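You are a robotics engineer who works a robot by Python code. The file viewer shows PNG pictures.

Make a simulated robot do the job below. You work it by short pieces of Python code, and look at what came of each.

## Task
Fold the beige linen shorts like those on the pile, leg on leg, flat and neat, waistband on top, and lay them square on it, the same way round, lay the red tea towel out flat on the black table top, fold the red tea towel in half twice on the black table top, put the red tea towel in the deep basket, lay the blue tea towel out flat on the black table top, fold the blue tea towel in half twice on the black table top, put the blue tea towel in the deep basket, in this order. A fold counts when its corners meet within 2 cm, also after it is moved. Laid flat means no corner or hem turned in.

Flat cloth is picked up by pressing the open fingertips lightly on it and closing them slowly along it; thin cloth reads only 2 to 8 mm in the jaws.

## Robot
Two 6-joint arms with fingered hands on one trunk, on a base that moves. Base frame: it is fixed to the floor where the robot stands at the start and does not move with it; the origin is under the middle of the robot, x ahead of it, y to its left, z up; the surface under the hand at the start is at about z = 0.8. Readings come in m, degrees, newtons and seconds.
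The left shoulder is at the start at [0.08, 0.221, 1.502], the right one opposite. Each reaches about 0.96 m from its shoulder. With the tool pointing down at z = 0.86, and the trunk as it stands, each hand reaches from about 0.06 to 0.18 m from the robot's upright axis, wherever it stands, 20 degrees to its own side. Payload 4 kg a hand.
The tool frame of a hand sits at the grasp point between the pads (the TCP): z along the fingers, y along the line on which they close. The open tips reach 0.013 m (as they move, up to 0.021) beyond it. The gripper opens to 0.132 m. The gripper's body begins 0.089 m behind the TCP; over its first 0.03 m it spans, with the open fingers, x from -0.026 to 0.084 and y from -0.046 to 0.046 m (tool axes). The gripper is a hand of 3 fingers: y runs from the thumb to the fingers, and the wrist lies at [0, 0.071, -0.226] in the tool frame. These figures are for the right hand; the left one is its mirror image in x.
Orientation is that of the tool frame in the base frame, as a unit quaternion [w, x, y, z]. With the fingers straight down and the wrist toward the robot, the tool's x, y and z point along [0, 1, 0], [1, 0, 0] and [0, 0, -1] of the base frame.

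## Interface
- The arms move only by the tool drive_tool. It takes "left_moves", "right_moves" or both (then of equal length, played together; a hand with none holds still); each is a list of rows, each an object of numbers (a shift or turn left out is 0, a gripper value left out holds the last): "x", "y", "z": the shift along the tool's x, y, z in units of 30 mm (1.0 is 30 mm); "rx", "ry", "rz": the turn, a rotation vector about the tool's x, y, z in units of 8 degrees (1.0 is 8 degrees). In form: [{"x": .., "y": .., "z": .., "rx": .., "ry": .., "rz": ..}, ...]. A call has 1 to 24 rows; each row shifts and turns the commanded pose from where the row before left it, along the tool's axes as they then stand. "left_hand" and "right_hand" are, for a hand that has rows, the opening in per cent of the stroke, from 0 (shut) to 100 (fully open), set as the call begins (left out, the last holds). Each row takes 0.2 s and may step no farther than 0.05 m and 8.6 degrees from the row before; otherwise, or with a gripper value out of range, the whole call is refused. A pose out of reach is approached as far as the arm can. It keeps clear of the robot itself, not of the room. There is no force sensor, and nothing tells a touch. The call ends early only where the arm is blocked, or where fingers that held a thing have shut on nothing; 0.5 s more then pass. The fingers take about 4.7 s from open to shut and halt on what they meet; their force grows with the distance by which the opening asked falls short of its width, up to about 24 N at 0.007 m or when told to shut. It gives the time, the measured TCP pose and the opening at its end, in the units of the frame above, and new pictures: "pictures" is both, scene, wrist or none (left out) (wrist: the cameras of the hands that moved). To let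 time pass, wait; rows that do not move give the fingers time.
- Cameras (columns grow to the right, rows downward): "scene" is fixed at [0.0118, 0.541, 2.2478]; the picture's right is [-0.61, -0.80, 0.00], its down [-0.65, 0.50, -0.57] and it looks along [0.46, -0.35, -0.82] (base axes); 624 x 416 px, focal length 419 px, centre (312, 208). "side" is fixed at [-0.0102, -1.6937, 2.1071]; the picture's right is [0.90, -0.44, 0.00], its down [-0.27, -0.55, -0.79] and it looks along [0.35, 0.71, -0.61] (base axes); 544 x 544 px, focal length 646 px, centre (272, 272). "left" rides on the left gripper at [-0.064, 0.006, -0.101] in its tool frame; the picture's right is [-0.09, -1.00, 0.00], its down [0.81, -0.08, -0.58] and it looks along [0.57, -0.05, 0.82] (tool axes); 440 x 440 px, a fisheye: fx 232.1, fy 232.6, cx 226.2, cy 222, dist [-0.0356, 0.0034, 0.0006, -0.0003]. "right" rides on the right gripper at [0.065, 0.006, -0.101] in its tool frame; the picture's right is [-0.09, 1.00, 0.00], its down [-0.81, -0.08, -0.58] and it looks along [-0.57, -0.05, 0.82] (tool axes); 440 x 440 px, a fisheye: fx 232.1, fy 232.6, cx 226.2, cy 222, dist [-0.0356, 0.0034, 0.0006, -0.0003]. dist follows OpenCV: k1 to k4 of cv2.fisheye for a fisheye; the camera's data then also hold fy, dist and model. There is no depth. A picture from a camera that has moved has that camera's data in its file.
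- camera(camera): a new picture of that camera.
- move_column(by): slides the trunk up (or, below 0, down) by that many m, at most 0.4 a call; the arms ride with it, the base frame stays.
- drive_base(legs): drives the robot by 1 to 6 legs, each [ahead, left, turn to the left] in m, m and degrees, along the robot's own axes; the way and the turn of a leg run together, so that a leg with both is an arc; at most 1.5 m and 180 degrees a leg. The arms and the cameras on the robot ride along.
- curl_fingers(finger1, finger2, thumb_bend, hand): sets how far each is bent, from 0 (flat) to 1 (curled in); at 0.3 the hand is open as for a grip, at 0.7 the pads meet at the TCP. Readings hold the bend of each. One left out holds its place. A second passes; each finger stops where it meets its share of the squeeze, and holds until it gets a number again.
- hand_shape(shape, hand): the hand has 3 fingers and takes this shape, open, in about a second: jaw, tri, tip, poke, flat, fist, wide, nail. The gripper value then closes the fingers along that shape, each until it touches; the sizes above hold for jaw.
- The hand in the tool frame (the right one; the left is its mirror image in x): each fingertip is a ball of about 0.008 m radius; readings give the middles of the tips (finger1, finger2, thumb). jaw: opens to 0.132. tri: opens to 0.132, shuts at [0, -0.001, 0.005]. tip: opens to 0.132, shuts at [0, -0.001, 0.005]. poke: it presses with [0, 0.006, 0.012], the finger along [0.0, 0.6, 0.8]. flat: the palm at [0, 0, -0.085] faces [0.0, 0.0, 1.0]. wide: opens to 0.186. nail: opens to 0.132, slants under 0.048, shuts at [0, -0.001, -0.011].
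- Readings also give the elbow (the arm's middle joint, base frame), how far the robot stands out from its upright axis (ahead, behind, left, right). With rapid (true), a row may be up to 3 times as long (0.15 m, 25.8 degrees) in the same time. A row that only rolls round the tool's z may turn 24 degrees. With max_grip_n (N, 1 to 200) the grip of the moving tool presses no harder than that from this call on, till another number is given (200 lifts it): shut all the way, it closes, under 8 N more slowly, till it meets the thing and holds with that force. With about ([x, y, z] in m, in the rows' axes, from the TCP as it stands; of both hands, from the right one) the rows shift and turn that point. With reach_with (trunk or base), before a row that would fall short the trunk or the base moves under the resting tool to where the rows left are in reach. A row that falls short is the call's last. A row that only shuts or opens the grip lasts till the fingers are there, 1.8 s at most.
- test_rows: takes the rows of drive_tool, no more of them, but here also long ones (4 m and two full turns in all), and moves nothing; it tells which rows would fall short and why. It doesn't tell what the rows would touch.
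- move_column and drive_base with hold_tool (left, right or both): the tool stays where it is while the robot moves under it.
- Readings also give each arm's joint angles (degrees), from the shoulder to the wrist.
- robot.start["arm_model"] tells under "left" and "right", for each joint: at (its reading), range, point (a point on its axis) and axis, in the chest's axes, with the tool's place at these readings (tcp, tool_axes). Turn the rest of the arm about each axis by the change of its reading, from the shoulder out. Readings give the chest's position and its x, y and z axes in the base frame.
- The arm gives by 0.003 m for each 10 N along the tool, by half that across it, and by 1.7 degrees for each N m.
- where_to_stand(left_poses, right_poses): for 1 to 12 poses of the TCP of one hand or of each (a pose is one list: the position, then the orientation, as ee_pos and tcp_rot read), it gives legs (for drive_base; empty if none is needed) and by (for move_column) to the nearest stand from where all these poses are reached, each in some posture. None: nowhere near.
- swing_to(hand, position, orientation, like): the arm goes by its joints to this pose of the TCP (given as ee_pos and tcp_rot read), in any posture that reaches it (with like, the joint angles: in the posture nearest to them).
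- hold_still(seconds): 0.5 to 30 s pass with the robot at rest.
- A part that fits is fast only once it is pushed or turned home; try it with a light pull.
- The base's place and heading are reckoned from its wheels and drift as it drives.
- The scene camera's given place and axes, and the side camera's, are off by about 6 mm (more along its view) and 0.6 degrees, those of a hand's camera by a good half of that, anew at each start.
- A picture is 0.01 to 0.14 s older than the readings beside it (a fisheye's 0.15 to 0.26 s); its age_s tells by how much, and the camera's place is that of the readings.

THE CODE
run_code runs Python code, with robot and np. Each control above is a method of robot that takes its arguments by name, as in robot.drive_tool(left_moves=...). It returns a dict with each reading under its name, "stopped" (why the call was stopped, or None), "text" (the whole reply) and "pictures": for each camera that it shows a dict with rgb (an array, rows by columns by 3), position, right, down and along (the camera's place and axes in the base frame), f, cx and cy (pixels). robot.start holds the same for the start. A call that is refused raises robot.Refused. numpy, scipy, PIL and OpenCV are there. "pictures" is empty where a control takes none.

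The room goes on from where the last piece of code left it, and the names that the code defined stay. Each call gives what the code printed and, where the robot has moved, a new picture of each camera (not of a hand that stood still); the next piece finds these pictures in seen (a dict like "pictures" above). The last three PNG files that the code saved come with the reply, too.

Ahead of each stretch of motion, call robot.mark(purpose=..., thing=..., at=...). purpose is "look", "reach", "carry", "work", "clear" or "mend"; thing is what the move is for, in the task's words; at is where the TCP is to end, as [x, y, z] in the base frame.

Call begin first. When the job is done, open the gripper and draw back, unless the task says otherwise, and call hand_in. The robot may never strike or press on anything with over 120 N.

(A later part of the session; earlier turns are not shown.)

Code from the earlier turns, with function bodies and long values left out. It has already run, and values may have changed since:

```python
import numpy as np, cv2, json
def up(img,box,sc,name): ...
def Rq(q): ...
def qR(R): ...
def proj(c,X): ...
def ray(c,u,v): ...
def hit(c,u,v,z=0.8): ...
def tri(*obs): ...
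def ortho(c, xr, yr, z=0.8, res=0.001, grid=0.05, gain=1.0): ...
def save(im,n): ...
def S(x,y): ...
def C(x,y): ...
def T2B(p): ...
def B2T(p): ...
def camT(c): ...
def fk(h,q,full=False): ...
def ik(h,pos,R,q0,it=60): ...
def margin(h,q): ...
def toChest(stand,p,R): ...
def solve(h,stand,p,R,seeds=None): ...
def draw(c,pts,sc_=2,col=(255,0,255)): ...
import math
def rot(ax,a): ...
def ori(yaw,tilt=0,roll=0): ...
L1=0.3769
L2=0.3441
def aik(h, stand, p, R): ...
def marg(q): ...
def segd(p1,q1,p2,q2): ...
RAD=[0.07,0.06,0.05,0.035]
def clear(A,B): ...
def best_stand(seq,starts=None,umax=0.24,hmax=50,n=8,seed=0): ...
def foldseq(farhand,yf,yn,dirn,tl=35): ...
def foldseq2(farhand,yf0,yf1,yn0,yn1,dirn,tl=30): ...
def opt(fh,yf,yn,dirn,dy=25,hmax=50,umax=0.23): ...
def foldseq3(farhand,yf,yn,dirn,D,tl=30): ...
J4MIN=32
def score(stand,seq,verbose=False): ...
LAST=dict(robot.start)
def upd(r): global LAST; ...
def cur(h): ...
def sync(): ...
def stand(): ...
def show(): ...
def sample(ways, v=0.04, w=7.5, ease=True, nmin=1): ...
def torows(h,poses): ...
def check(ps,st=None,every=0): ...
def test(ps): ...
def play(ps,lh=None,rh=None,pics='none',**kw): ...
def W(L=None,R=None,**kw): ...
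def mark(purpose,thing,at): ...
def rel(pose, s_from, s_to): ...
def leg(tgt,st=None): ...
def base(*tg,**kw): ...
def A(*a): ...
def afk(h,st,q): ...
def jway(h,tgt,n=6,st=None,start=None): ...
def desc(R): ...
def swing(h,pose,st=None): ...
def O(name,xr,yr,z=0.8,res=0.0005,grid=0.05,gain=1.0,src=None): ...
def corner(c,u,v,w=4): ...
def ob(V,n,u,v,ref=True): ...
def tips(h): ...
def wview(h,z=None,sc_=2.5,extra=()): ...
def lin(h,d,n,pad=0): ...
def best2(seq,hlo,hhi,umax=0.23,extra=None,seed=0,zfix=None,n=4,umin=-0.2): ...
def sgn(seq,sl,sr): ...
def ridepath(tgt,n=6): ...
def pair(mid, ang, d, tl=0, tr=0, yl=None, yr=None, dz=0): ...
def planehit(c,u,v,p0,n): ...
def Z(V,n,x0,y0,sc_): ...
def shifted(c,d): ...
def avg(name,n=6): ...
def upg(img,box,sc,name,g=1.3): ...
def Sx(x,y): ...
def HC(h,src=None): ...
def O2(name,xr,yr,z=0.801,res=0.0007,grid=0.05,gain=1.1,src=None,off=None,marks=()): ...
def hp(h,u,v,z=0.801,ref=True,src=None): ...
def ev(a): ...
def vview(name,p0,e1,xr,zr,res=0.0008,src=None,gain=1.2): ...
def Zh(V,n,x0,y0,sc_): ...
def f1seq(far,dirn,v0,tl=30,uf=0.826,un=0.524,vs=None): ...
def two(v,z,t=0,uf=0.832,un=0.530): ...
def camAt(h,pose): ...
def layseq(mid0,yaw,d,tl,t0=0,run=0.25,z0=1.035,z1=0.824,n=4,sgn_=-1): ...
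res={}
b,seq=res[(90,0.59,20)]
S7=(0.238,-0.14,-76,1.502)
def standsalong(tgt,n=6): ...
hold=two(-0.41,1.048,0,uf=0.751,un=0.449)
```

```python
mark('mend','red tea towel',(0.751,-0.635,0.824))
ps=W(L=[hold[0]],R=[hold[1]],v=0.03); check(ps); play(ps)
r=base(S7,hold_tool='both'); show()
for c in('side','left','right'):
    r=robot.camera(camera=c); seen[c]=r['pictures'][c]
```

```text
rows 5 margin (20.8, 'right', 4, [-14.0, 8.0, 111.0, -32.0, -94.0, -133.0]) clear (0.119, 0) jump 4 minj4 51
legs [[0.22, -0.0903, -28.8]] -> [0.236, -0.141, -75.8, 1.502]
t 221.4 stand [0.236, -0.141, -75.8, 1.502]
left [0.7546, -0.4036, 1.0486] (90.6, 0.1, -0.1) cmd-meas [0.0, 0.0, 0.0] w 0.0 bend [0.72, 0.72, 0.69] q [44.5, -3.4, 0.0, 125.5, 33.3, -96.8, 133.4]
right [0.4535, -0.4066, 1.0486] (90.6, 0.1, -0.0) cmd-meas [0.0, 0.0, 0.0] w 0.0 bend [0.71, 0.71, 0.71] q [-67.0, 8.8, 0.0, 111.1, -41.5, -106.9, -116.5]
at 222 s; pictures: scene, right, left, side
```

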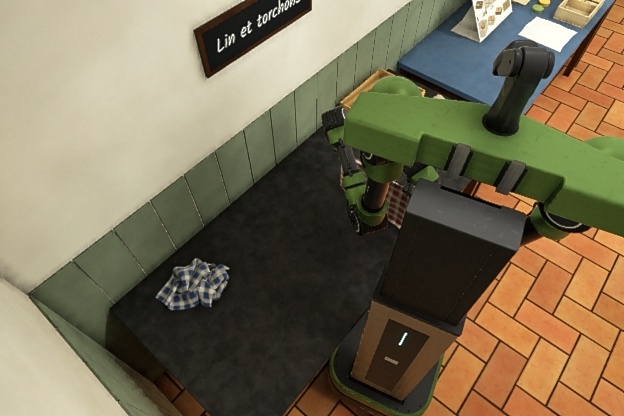

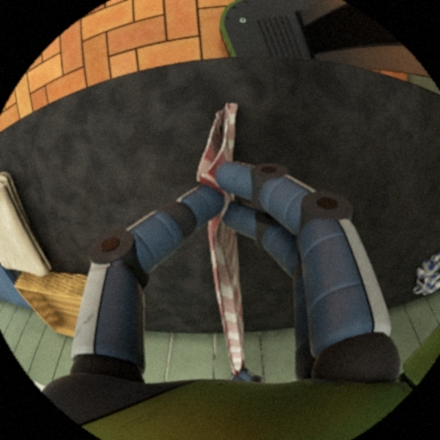

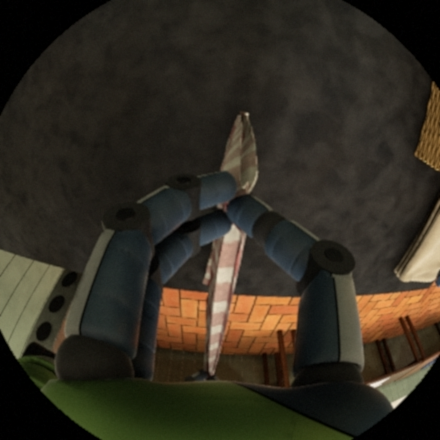

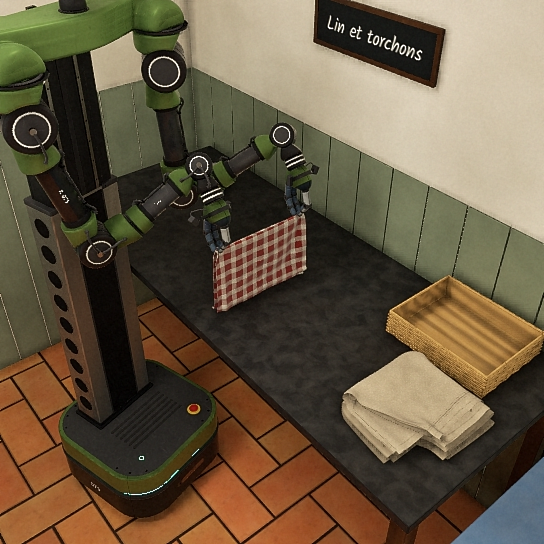

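```python
def two(v,z,t=0,uf=0.752,un=0.451): return (A(uf,v,z),ori(90.3,t)),(A(un,v,z),ori(90.3,t))
for ve,tl in((-0.635,18),(-0.645,18),(-0.635,25),(-0.645,12)):
    wp=[two(-0.408,1.028,1),two(-0.455,1.0,4),two(-0.545,0.915,tl*0.6),two(ve,0.822,tl)]
    ps=W(L=[w[0] for w in wp],R=[w[1] for w in wp],v=0.025); print(ve,tl); m=check(ps,every=50)
save(O2('left',(0.3,1.08),(-1.2,-0.2),res=0.001),'a.png')
```

```text
-0.635 18
0 {'left': [44.0, -4.0, 124.0, 33.0, -95.0, 132.0], 'right': [-67.0, 8.0, 109.0, -40.0, -105.0, -115.0]} 0.04
14 {'left': [17.0, 34.0, 35.0, 14.0, -51.0, 142.0], 'right': [-34.0, 33.0, 37.0, -19.0, -56.0, -123.0]} 0.148
rows 15 margin (9.5, 'right', 0, [-67.0, 8.0, 109.0, -40.0, -105.0, -115.0]) clear (0.04, 0) jump 11 minj4 35
-0.645 18
0 {'left': [45.0, -4.0, 124.0, 33.0, -96.0, 132.0], 'right': [-67.0, 8.0, 109.0, -40.0, -106.0, -115.0]} 0.04
15 {'left': [16.0, 37.0, 29.0, 14.0, -48.0, 142.0], 'right': [-33.0, 35.0, 32.0, -19.0, -54.0, -123.0]} 0.15
rows 16 margin (9.5, 'right', 0, [-67.0, 8.0, 109.0, -40.0, -106.0, -115.0]) clear (0.04, 0) jump 11 minj4 29
-0.635 25
0 {'left': [44.0, -4.0, 124.0, 33.0, -95.0, 132.0], 'right': [-67.0, 8.0, 109.0, -40.0, -105.0, -115.0]} 0.04
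14 {'left': [15.0, 45.0, 11.0, 10.0, -47.0, 145.0], 'right': [-32.0, 45.0, 14.0, -14.0, -49.0, -126.0]} 0.157
rows 15 margin (-3.1, 'left', 14, [15.0, 45.0, 11.0, 10.0, -47.0, 145.0]) clear (0.04, 0) jump 19 minj4 11
-0.645 12
0 {'left': [45.0, -4.0, 124.0, 33.0, -96.0, 132.0], 'right': [-67.0, 8.0, 109.0, -40.0, -106.0, -115.0]} 0.04
15 {'left': [17.0, 30.0, 42.0, 19.0, -49.0, 139.0], 'right': [-35.0, 30.0, 41.0, -25.0, -56.0, -119.0]} 0.144
rows 16 margin (9.5, 'right', 0, [-67.0, 8.0, 109.0, -40.0, -106.0, -115.0]) clear (0.04, 0) jump 9 minj4 41
at 222 s; pictures: a.png
```

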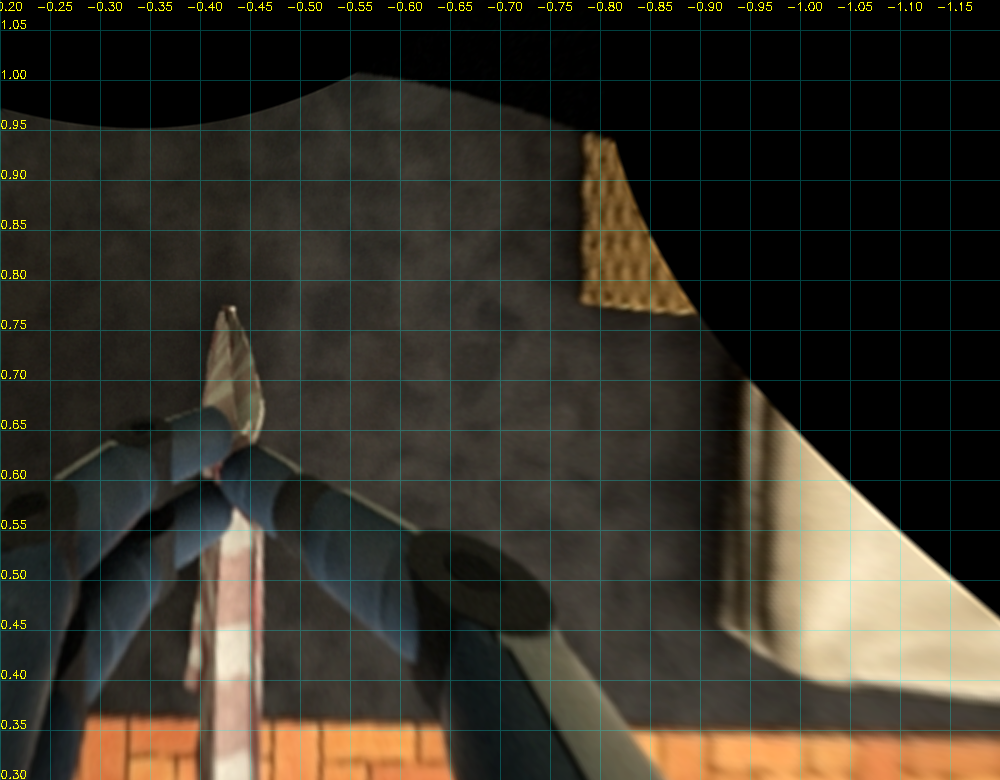

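```python
ve,tl=-0.635,16
wp=[two(-0.408,1.028,1),two(-0.455,1.0,4),two(-0.545,0.915,tl*0.6),two(ve,0.822,tl)]
ps=W(L=[w[0] for w in wp],R=[w[1] for w in wp],v=0.025); check(ps); play(ps,pics='wrist'); show()
for c in('side','left','right'):
    r=robot.camera(camera=c); seen[c]=r['pictures'][c]
up(seen['side']['rgb'],(200,250,360,390),6,'a.png')
save(O2('left',(0.38,0.85),(-0.72,-0.3),res=0.0006,z=0.804),'b.png'); save(O2('right',(0.38,0.85),(-0.72,-0.3),res=0.0006,z=0.804),'c.png')
```

```text
rows 15 margin (9.5, 'right', 0, [-67.0, 8.0, 109.0, -40.0, -105.0, -115.0]) clear (0.04, 0) jump 10 minj4 39
t 226.0 stand [0.236, -0.141, -75.8, 1.502]
left [0.7519, -0.6354, 0.8223] (90.4, 16.1, 0.0) cmd-meas [0.1, 0.4, -0.3] w 0.0 bend [0.72, 0.72, 0.69] q [16.5, 31.0, 0.0, 41.4, 15.0, -52.3, 142.5]
right [0.4515, -0.6354, 0.8226] (90.4, 16.0, 0.1) cmd-meas [-0.5, 0.4, -0.6] w 0.0 bend [0.71, 0.71, 0.72] q [-34.5, 30.3, 0.0, 42.5, -21.1, -58.1, -122.7]
at 226 s; pictures: scene, right, left, side, a.png, b.png, c.png
```

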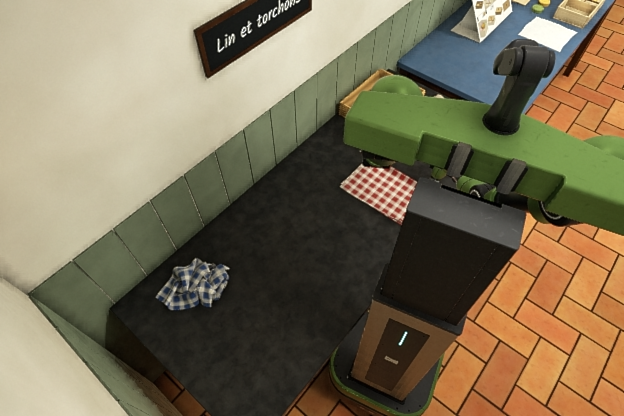

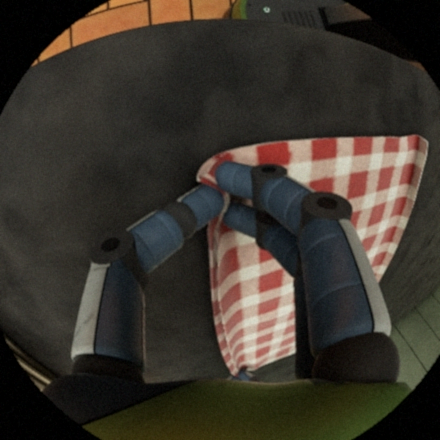

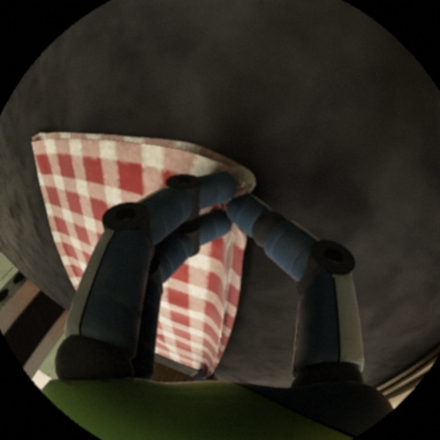

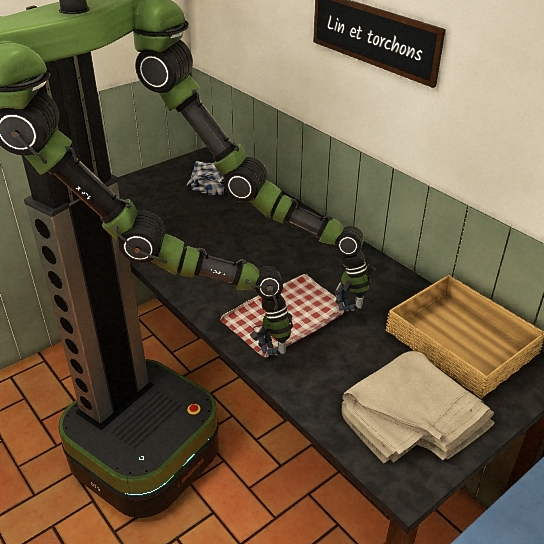

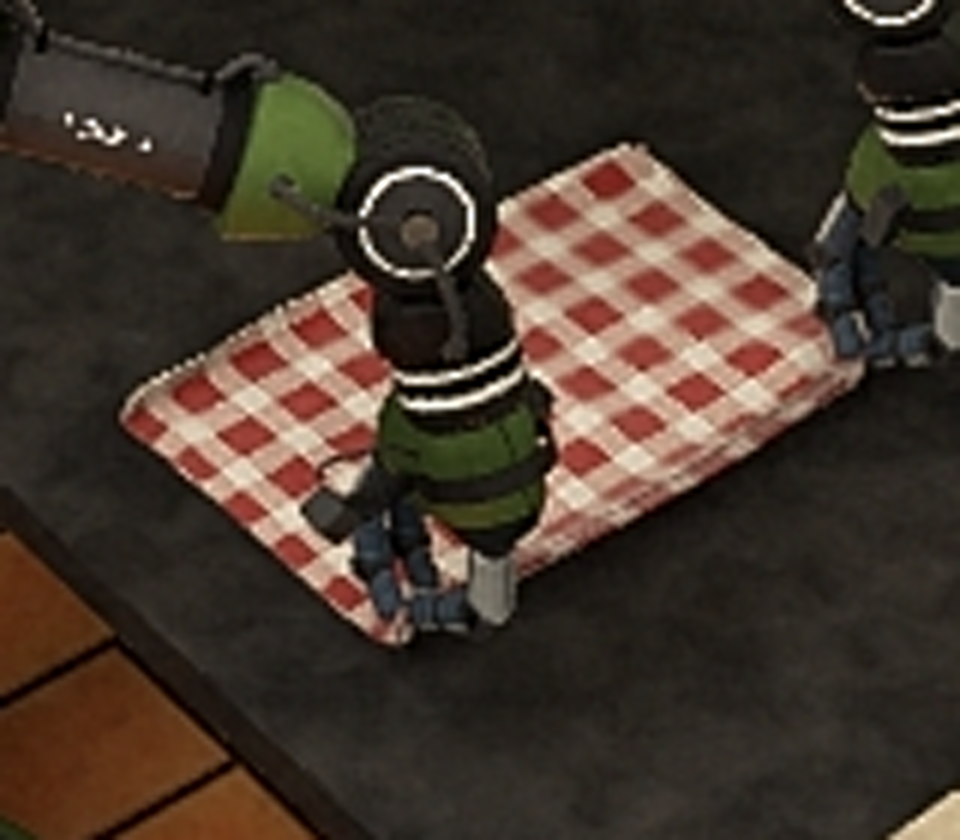

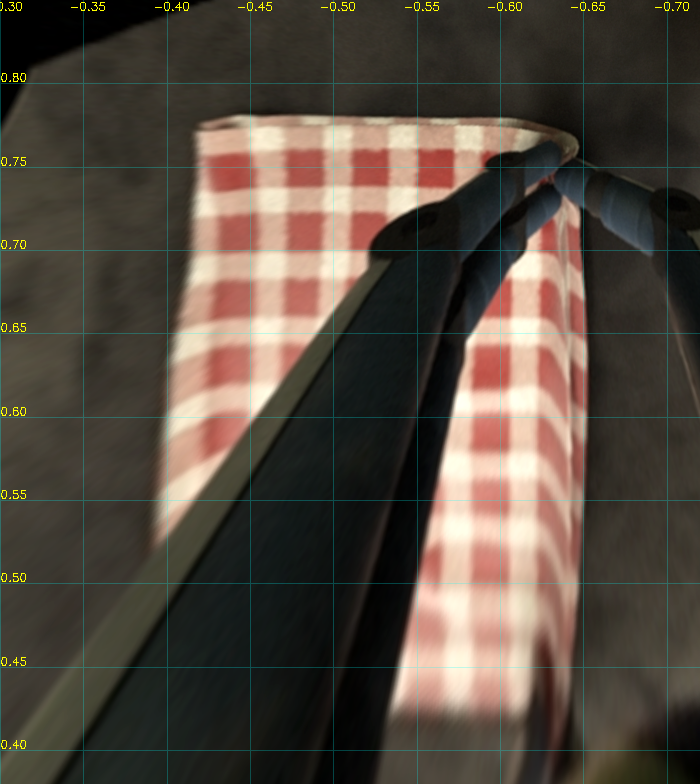

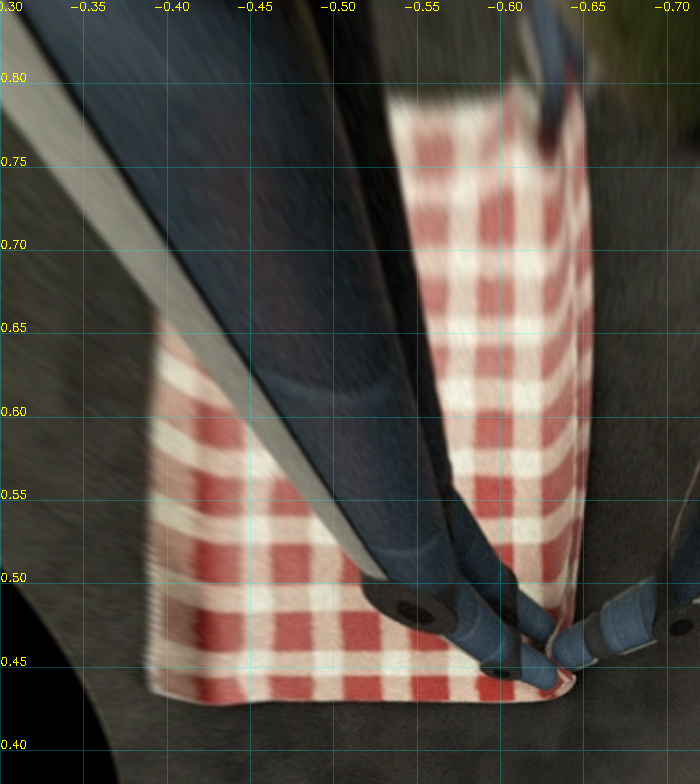

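```python
r=robot.camera(camera='scene'); seen['scene']=r['pictures']['scene']
up(seen['scene']['rgb'],(330,155,430,235),10,'a.png')
up(seen['right']['rgb'],(370,120,440,200),12,'b.png'); up(seen['left']['rgb'],(20,115,90,195),12,'c.png')
```

```text
at 226 s; pictures: a.png, b.png, c.png
```

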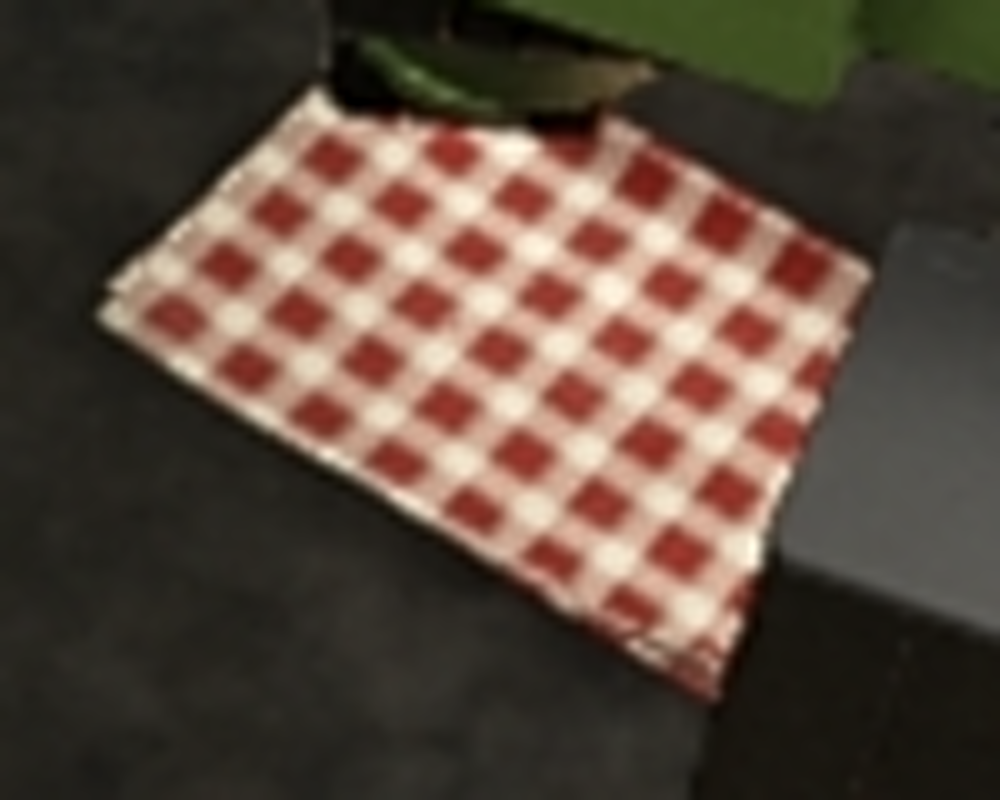

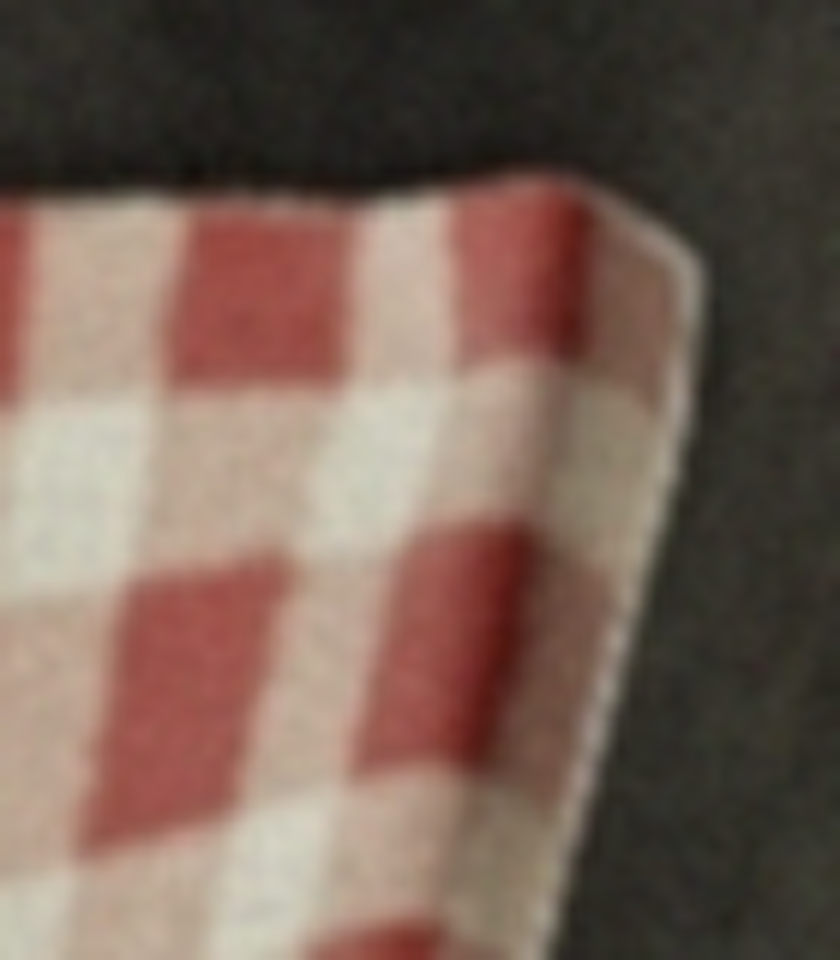

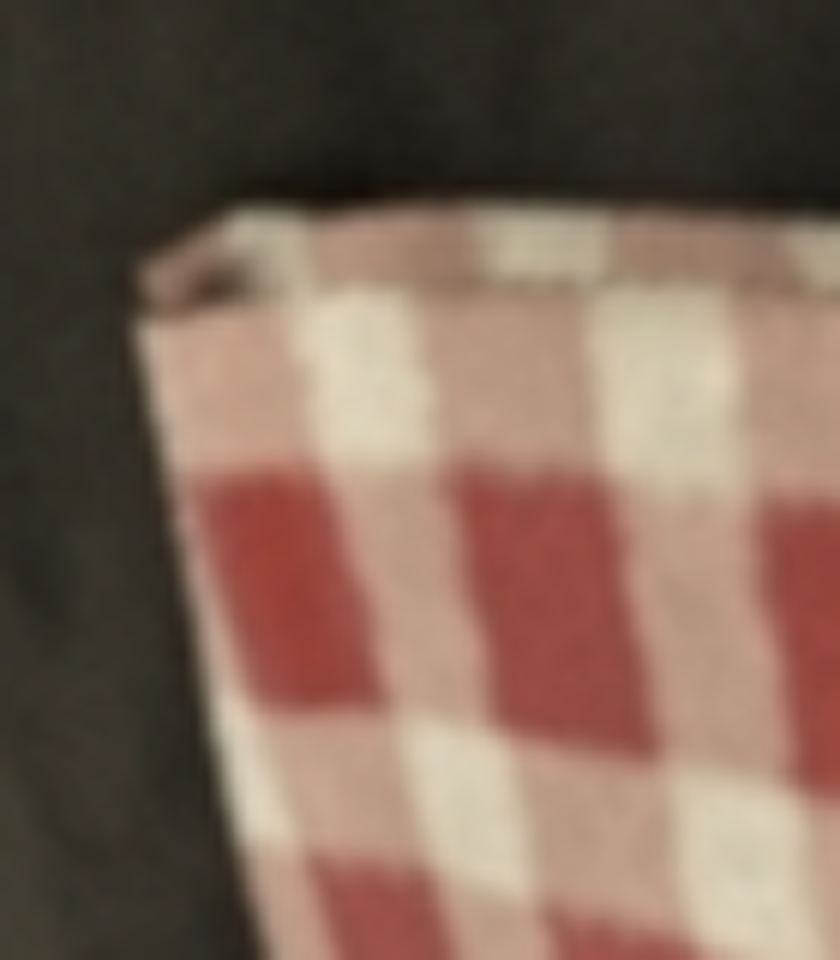

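```python
mark('clear','red tea towel',(0.752,-0.67,0.85))
wp=[two(-0.640,0.821,8)]
ps=W(L=[w[0] for w in wp],R=[w[1] for w in wp],nmin=4); play(ps,lh=14,rh=14); show()
wp=[two(-0.66,0.8195,0),two(-0.685,0.820,0),two(-0.69,0.85,0)]
ps=W(L=[w[0] for w in wp],R=[w[1] for w in wp],v=0.012); m=check(ps,every=3)
```

```text
t 227.7 stand [0.236, -0.141, -75.8, 1.502]
left [0.7517, -0.6401, 0.8207] (90.4, 8.2, 0.1) cmd-meas [0.3, 0.1, 0.3] w 0.0182 bend [0.64, 0.64, 0.65] q [18.1, 25.4, 0.0, 49.8, 21.7, -49.4, 137.6]
right [0.4505, -0.6404, 0.8208] (90.4, 8.1, 0.1) cmd-meas [0.5, 0.4, 0.2] w 0.0198 bend [0.64, 0.64, 0.64] q [-36.6, 26.1, 0.0, 48.6, -29.3, -56.7, -117.0]
0 {'left': [19.0, 25.0, 49.0, 25.0, -47.0, 135.0], 'right': [-38.0, 27.0, 47.0, -32.0, -55.0, -114.0]} 0.139
3 {'left': [18.0, 28.0, 42.0, 32.0, -40.0, 129.0], 'right': [-36.0, 29.0, 41.0, -40.0, -50.0, -109.0]} 0.143
6 {'left': [18.0, 28.0, 48.0, 29.0, -44.0, 133.0], 'right': [-36.0, 28.0, 48.0, -37.0, -54.0, -114.0]} 0.141
7 {'left': [18.0, 27.0, 50.0, 28.0, -45.0, 134.0], 'right': [-36.0, 28.0, 49.0, -37.0, -55.0, -115.0]} 0.141
rows 8 margin (26.8, 'right', 3, [-36.0, 29.0, 41.0, -40.0, -50.0, -109.0]) clear (0.139, 1) jump 6 minj4 41
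at 228 s; pictures: scene, right, left, side
```

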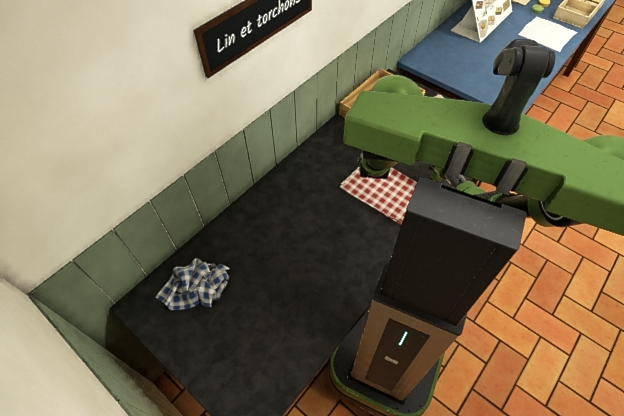

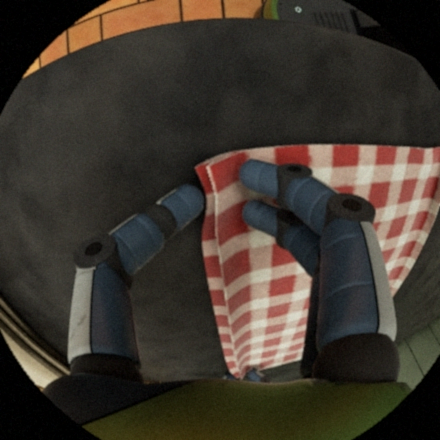

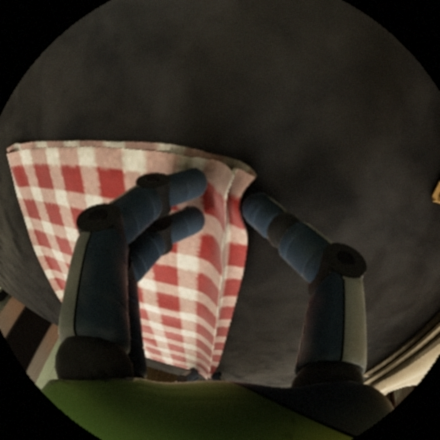

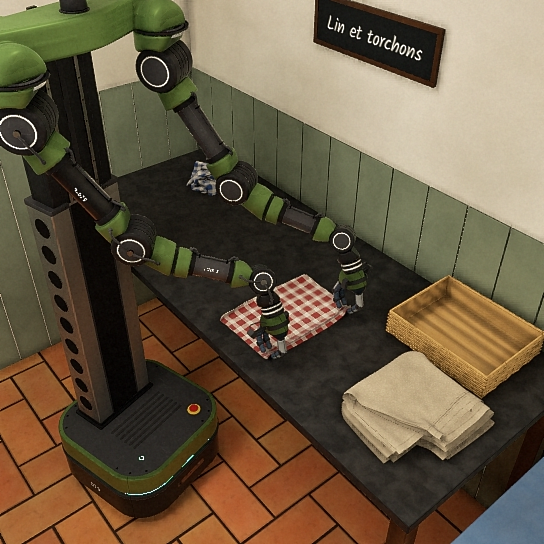

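```python
play(ps,pics='wrist'); show()
for c in('side','left','right'):
    r=robot.camera(camera=c); seen[c]=r['pictures'][c]
save(O2('left',(0.38,0.85),(-0.72,-0.3),res=0.0006,z=0.804),'b.png'); save(O2('right',(0.38,0.85),(-0.72,-0.3),res=0.0006,z=0.804),'c.png')
up(seen['side']['rgb'],(200,250,360,390),6,'a.png')
```

```text
t 229.8 stand [0.236, -0.141, -75.8, 1.502]
left [0.7505, -0.6906, 0.8494] (90.3, 0.0, 0.1) cmd-meas [1.5, 0.6, 0.6] w 0.0182 bend [0.64, 0.64, 0.65] q [17.0, 26.9, 0.0, 51.1, 27.7, -45.7, 135.2]
right [0.4501, -0.6907, 0.85] (90.4, -0.2, 0.3) cmd-meas [0.9, 0.7, 0.0] w 0.0198 bend [0.64, 0.64, 0.64] q [-35.2, 26.8, 0.0, 51.4, -36.6, -55.2, -115.7]
at 230 s; pictures: scene, right, left, side, b.png, c.png, a.png
```

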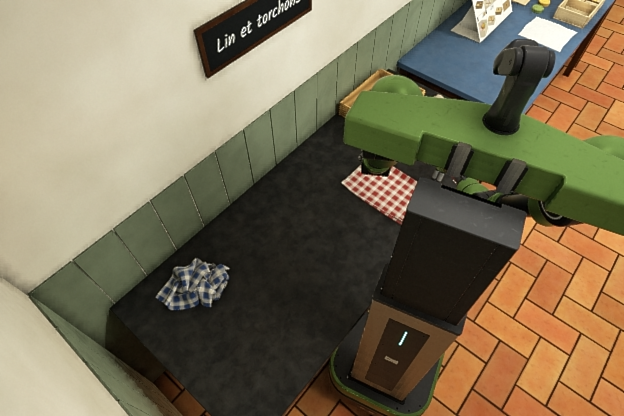

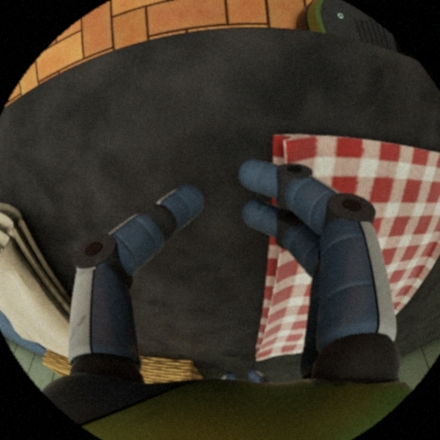

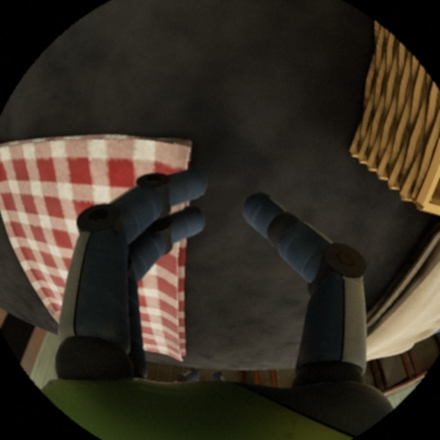

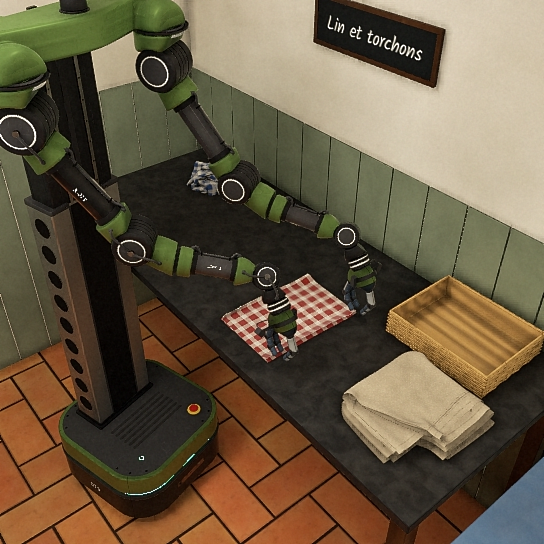

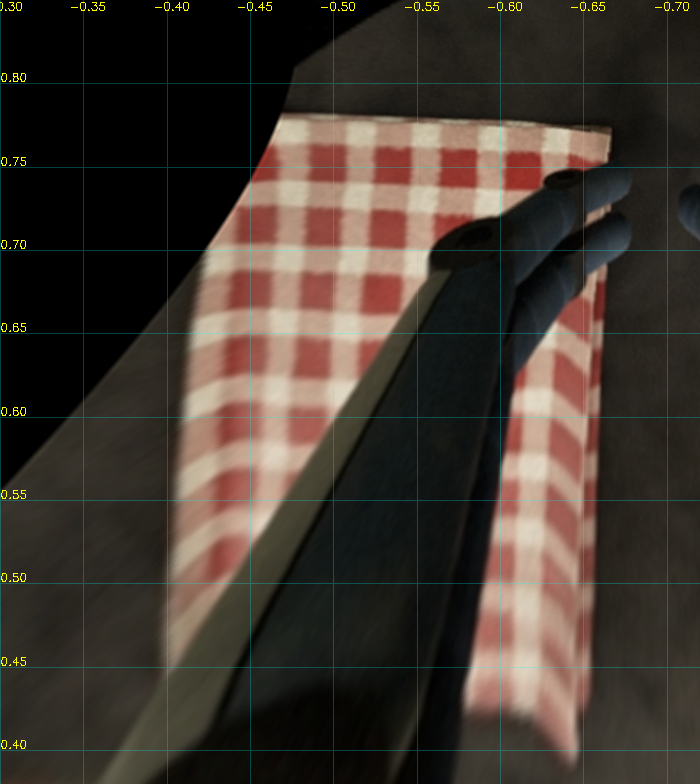

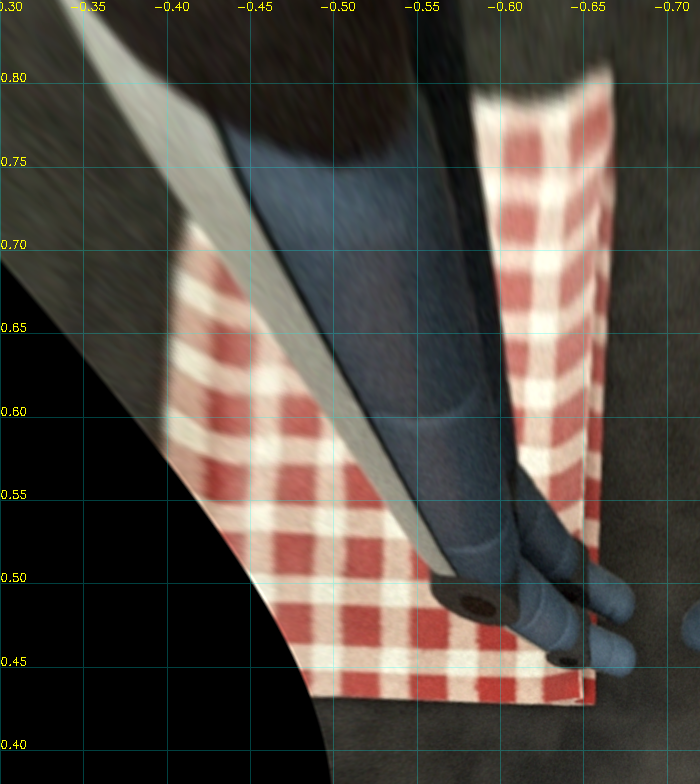

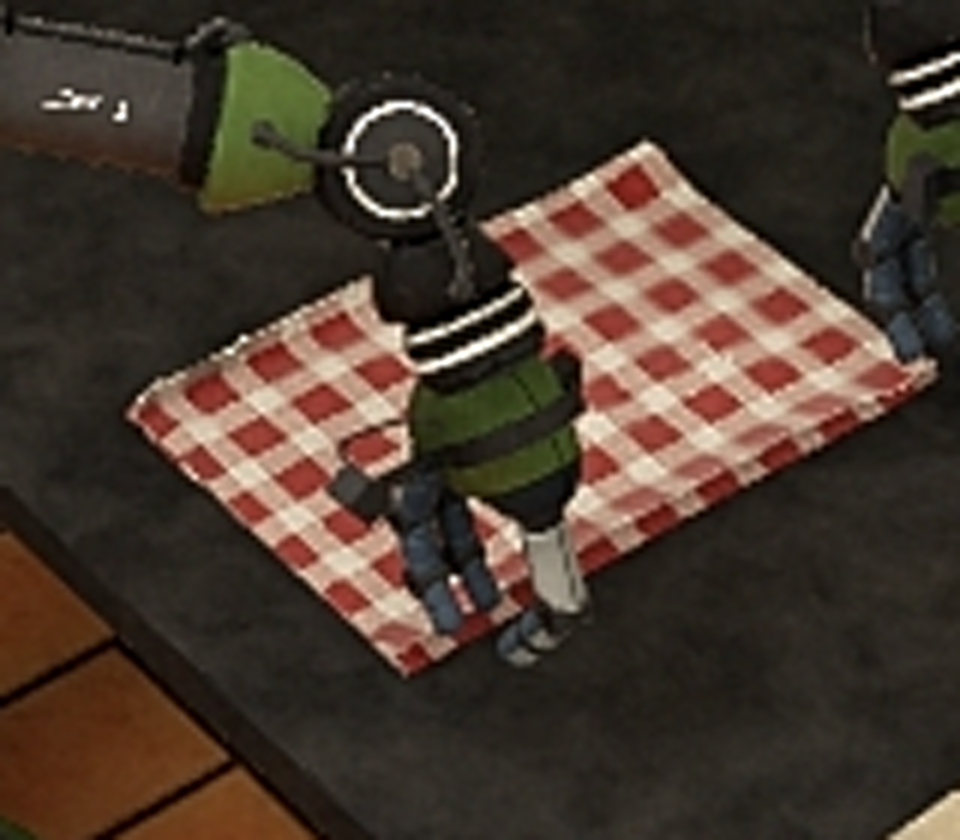

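```python
wp=[two(-0.60,0.855,2,uf=0.756,un=0.451),two(-0.45,0.84,4,uf=0.758,un=0.452)]
ps=W(L=[w[0] for w in wp],R=[w[1] for w in wp],v=0.04); m=check(ps,every=3)
mark('work','red tea towel',(0.452,-0.43,0.815))
if m[0]>5 and m[1]>0.025:
    play(ps,lh=8,rh=8,pics='wrist'); show(); print(tips('left'),tips('right'))
    for c in('side','left','right'):
        r=robot.camera(camera=c); seen[c]=r['pictures'][c]
    save(O2('left',(0.38,0.85),(-0.72,-0.3),res=0.0006,z=0.804),'b.png'); save(O2('right',(0.38,0.85),(-0.72,-0.3),res=0.0006,z=0.804),'c.png')
    upg(seen['right']['rgb'],(150,90,350,260),5,'a.png')
```

```text
0 {'left': [19.0, 24.0, 55.0, 27.0, -48.0, 135.0], 'right': [-37.0, 25.0, 54.0, -36.0, -57.0, -115.0]} 0.138
3 {'left': [26.0, 10.0, 77.0, 27.0, -59.0, 132.0], 'right': [-47.0, 14.0, 71.0, -34.0, -68.0, -111.0]} 0.115
6 {'left': [36.0, -1.0, 87.0, 30.0, -65.0, 123.0], 'right': [-58.0, 8.0, 77.0, -35.0, -75.0, -102.0]} 0.08
7 {'left': [37.0, -2.0, 88.0, 30.0, -66.0, 121.0], 'right': [-59.0, 8.0, 77.0, -35.0, -76.0, -101.0]} 0.075
rows 8 margin (37.2, 'left', 0, [19.0, 24.0, 55.0, 27.0, -48.0, 135.0]) clear (0.075, 7) jump 9 minj4 54
t 232.1 stand [0.236, -0.141, -75.8, 1.502]
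left [0.7564, -0.4496, 0.8403] (90.3, 3.8, -0.1) cmd-meas [1.6, -0.4, -0.3] w 0.0098 bend [0.67, 0.67, 0.67] q [36.5, -2.3, 0.0, 89.5, 30.0, -65.3, 121.9]
right [0.4508, -0.4503, 0.8396] (90.3, 3.7, -0.1) cmd-meas [1.2, 0.3, 0.4] w 0.0109 bend [0.67, 0.67, 0.67] q [-59.1, 6.9, 0.0, 78.6, -35.7, -76.2, -101.0]
[[ 0.76827424 -0.4359553   0.8358098 ]
 [ 0.74427265 -0.43579455  0.83619436]
 [ 0.75650361 -0.46366919  0.83576081]] [[ 0.43837673 -0.43810299  0.83616465]
 [ 0.46286998 -0.4365784   0.83608466]
 [ 0.4509006  -0.46421624  0.83489553]]
at 232 s; pictures: scene, right, left, side, b.png, c.png, a.png
```

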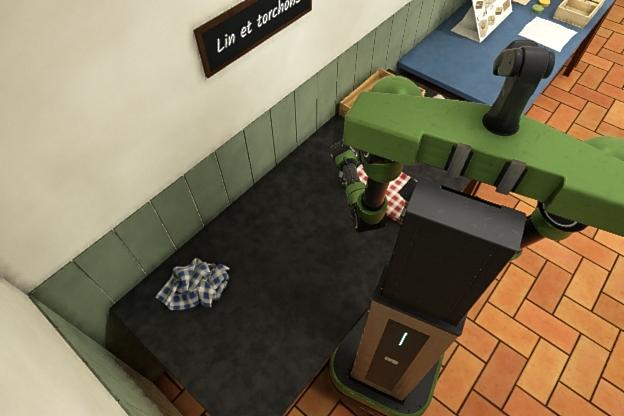

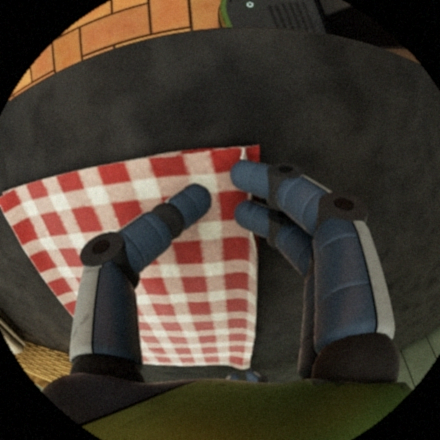

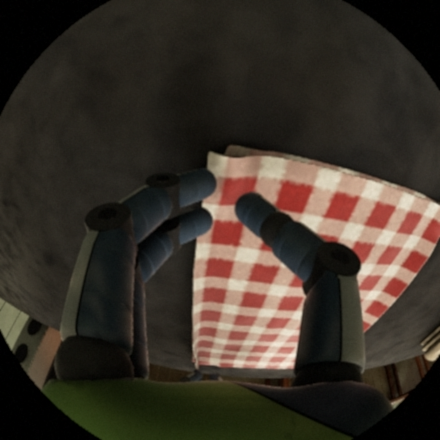

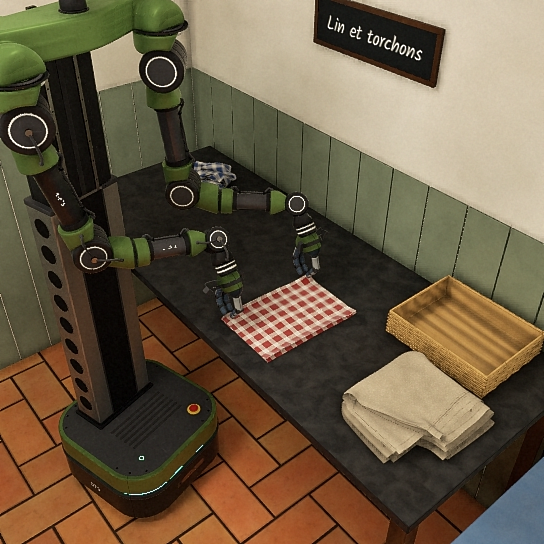

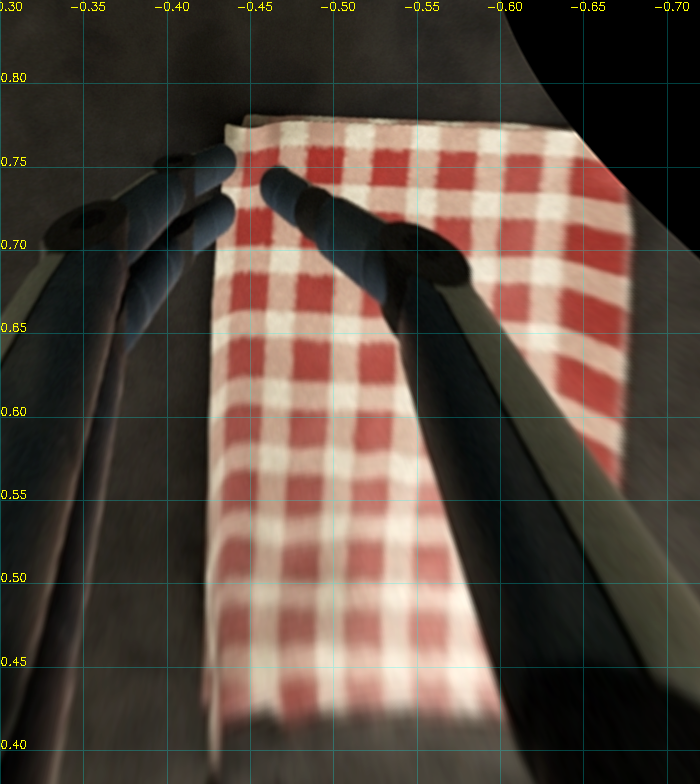

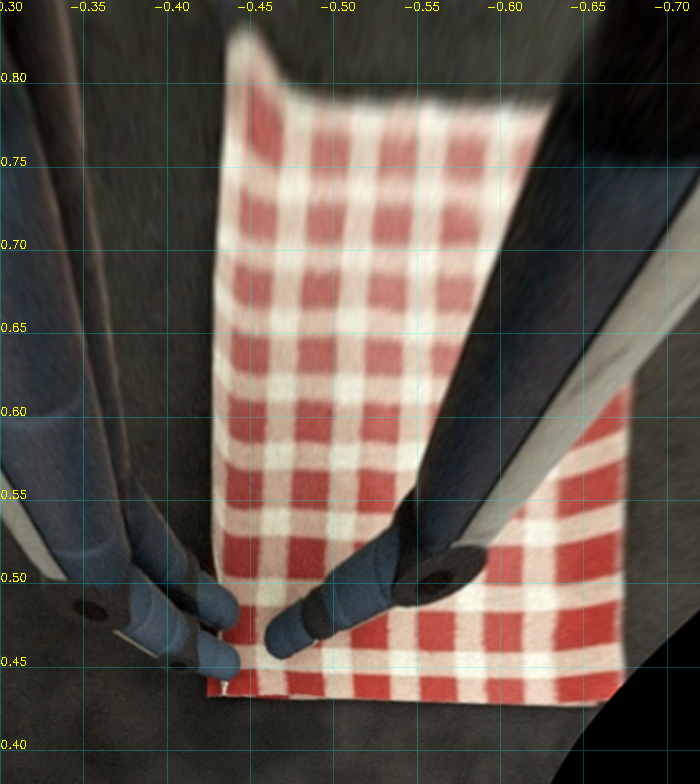

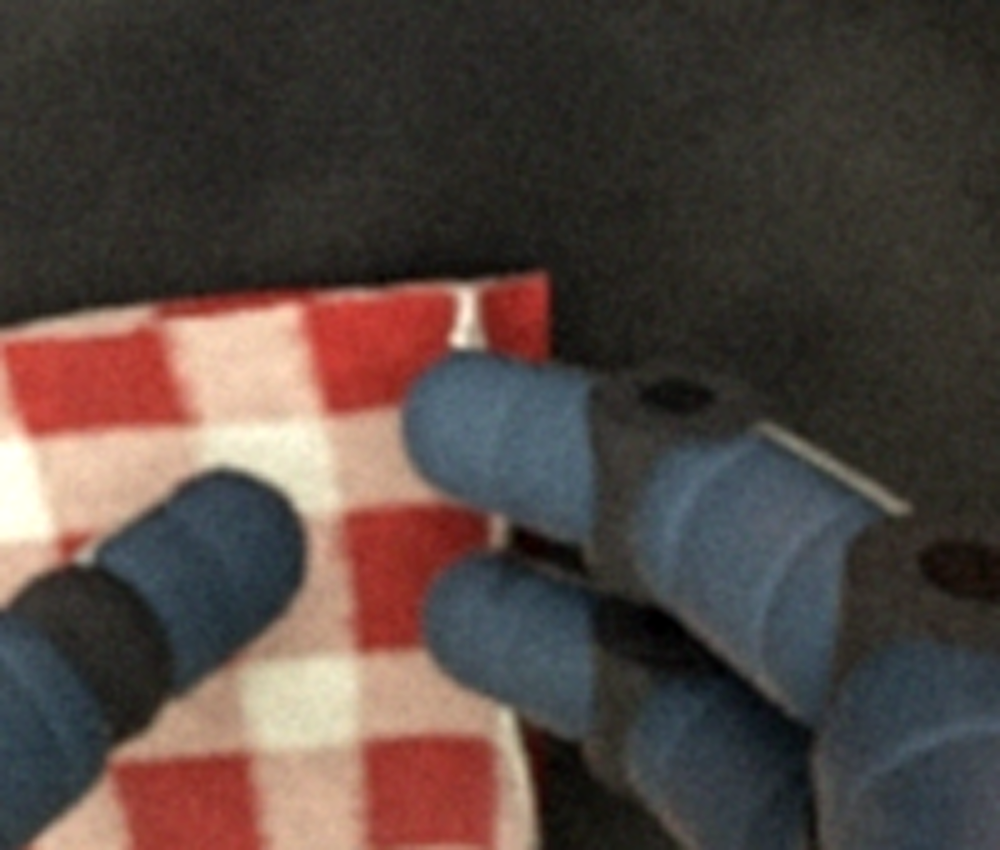

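```python
ps=W(L=[(A(0.762,-0.471,0.8152),ori(90,4))],R=[(A(0.451,-0.460,0.8152),ori(90,4))],v=0.012); play(ps); show()
ps={'left':lin('left',(0,0.015,0.0003),6),'right':lin('right',(0,0.013,0.0003),6)}
play(ps,lh=29,rh=27,pics='wrist'); show(); print(tips('left'),tips('right'))
ps={h:lin(h,(0,0.004,0.03),3) for h in('left','right')}
play(ps,pics='wrist')
for c in('side','left','right'):
    r=robot.camera(camera=c); seen[c]=r['pictures'][c]
save(O2('left',(0.38,0.85),(-0.72,-0.3),res=0.0006,z=0.804),'b.png'); save(O2('right',(0.38,0.85),(-0.72,-0.3),res=0.0006,z=0.804),'c.png')
save(np.hstack([cv2.resize(seen['right']['rgb'][100:260,140:320],None,fx=4,fy=4,interpolation=cv2.INTER_CUBIC),cv2.resize(seen['left']['rgb'][100:260,140:320],None,fx=4,fy=4,interpolation=cv2.INTER_CUBIC)]),'a.png')
```

```text
t 233.4 stand [0.236, -0.141, -75.8, 1.503]
left [0.7598, -0.4707, 0.8162] (90.2, 3.9, 0.0) cmd-meas [2.2, -0.3, -1.0] w 0.0098 bend [0.67, 0.67, 0.67] q [34.3, 1.1, 0.0, 81.5, 30.3, -60.5, 121.6]
right [0.4502, -0.4603, 0.8169] (89.8, 3.8, 0.0) cmd-meas [0.8, 0.3, -1.7] w 0.0109 bend [0.67, 0.67, 0.67] q [-57.7, 8.4, 0.0, 72.8, -36.2, -72.4, -99.1]
t 235.3 stand [0.236, -0.141, -75.8, 1.502]
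left [0.7607, -0.457, 0.8178] (90.2, 3.5, -0.0) cmd-meas [1.3, 1.0, -2.3] w 0.0354 bend [0.58, 0.59, 0.6] q [36.2, -0.4, 0.0, 83.4, 31.3, -61.6, 119.8]
right [0.4499, -0.4469, 0.8159] (89.8, 3.8, 0.0) cmd-meas [1.1, -0.1, -0.4] w 0.0174 bend [0.69, 0.67, 0.65] q [-59.5, 7.7, 0.0, 73.5, -36.4, -73.4, -97.7]
[[ 0.77296841 -0.42987523  0.81453331]
 [ 0.7475673  -0.4295568   0.81473922]
 [ 0.76081556 -0.48341687  0.81139297]] [[ 0.43807682 -0.43689052  0.81346751]
 [ 0.46219149 -0.43252978  0.81294165]
 [ 0.44939356 -0.46104268  0.81285532]]
at 237 s; pictures: scene, right, left, side, b.png, c.png, a.png
```

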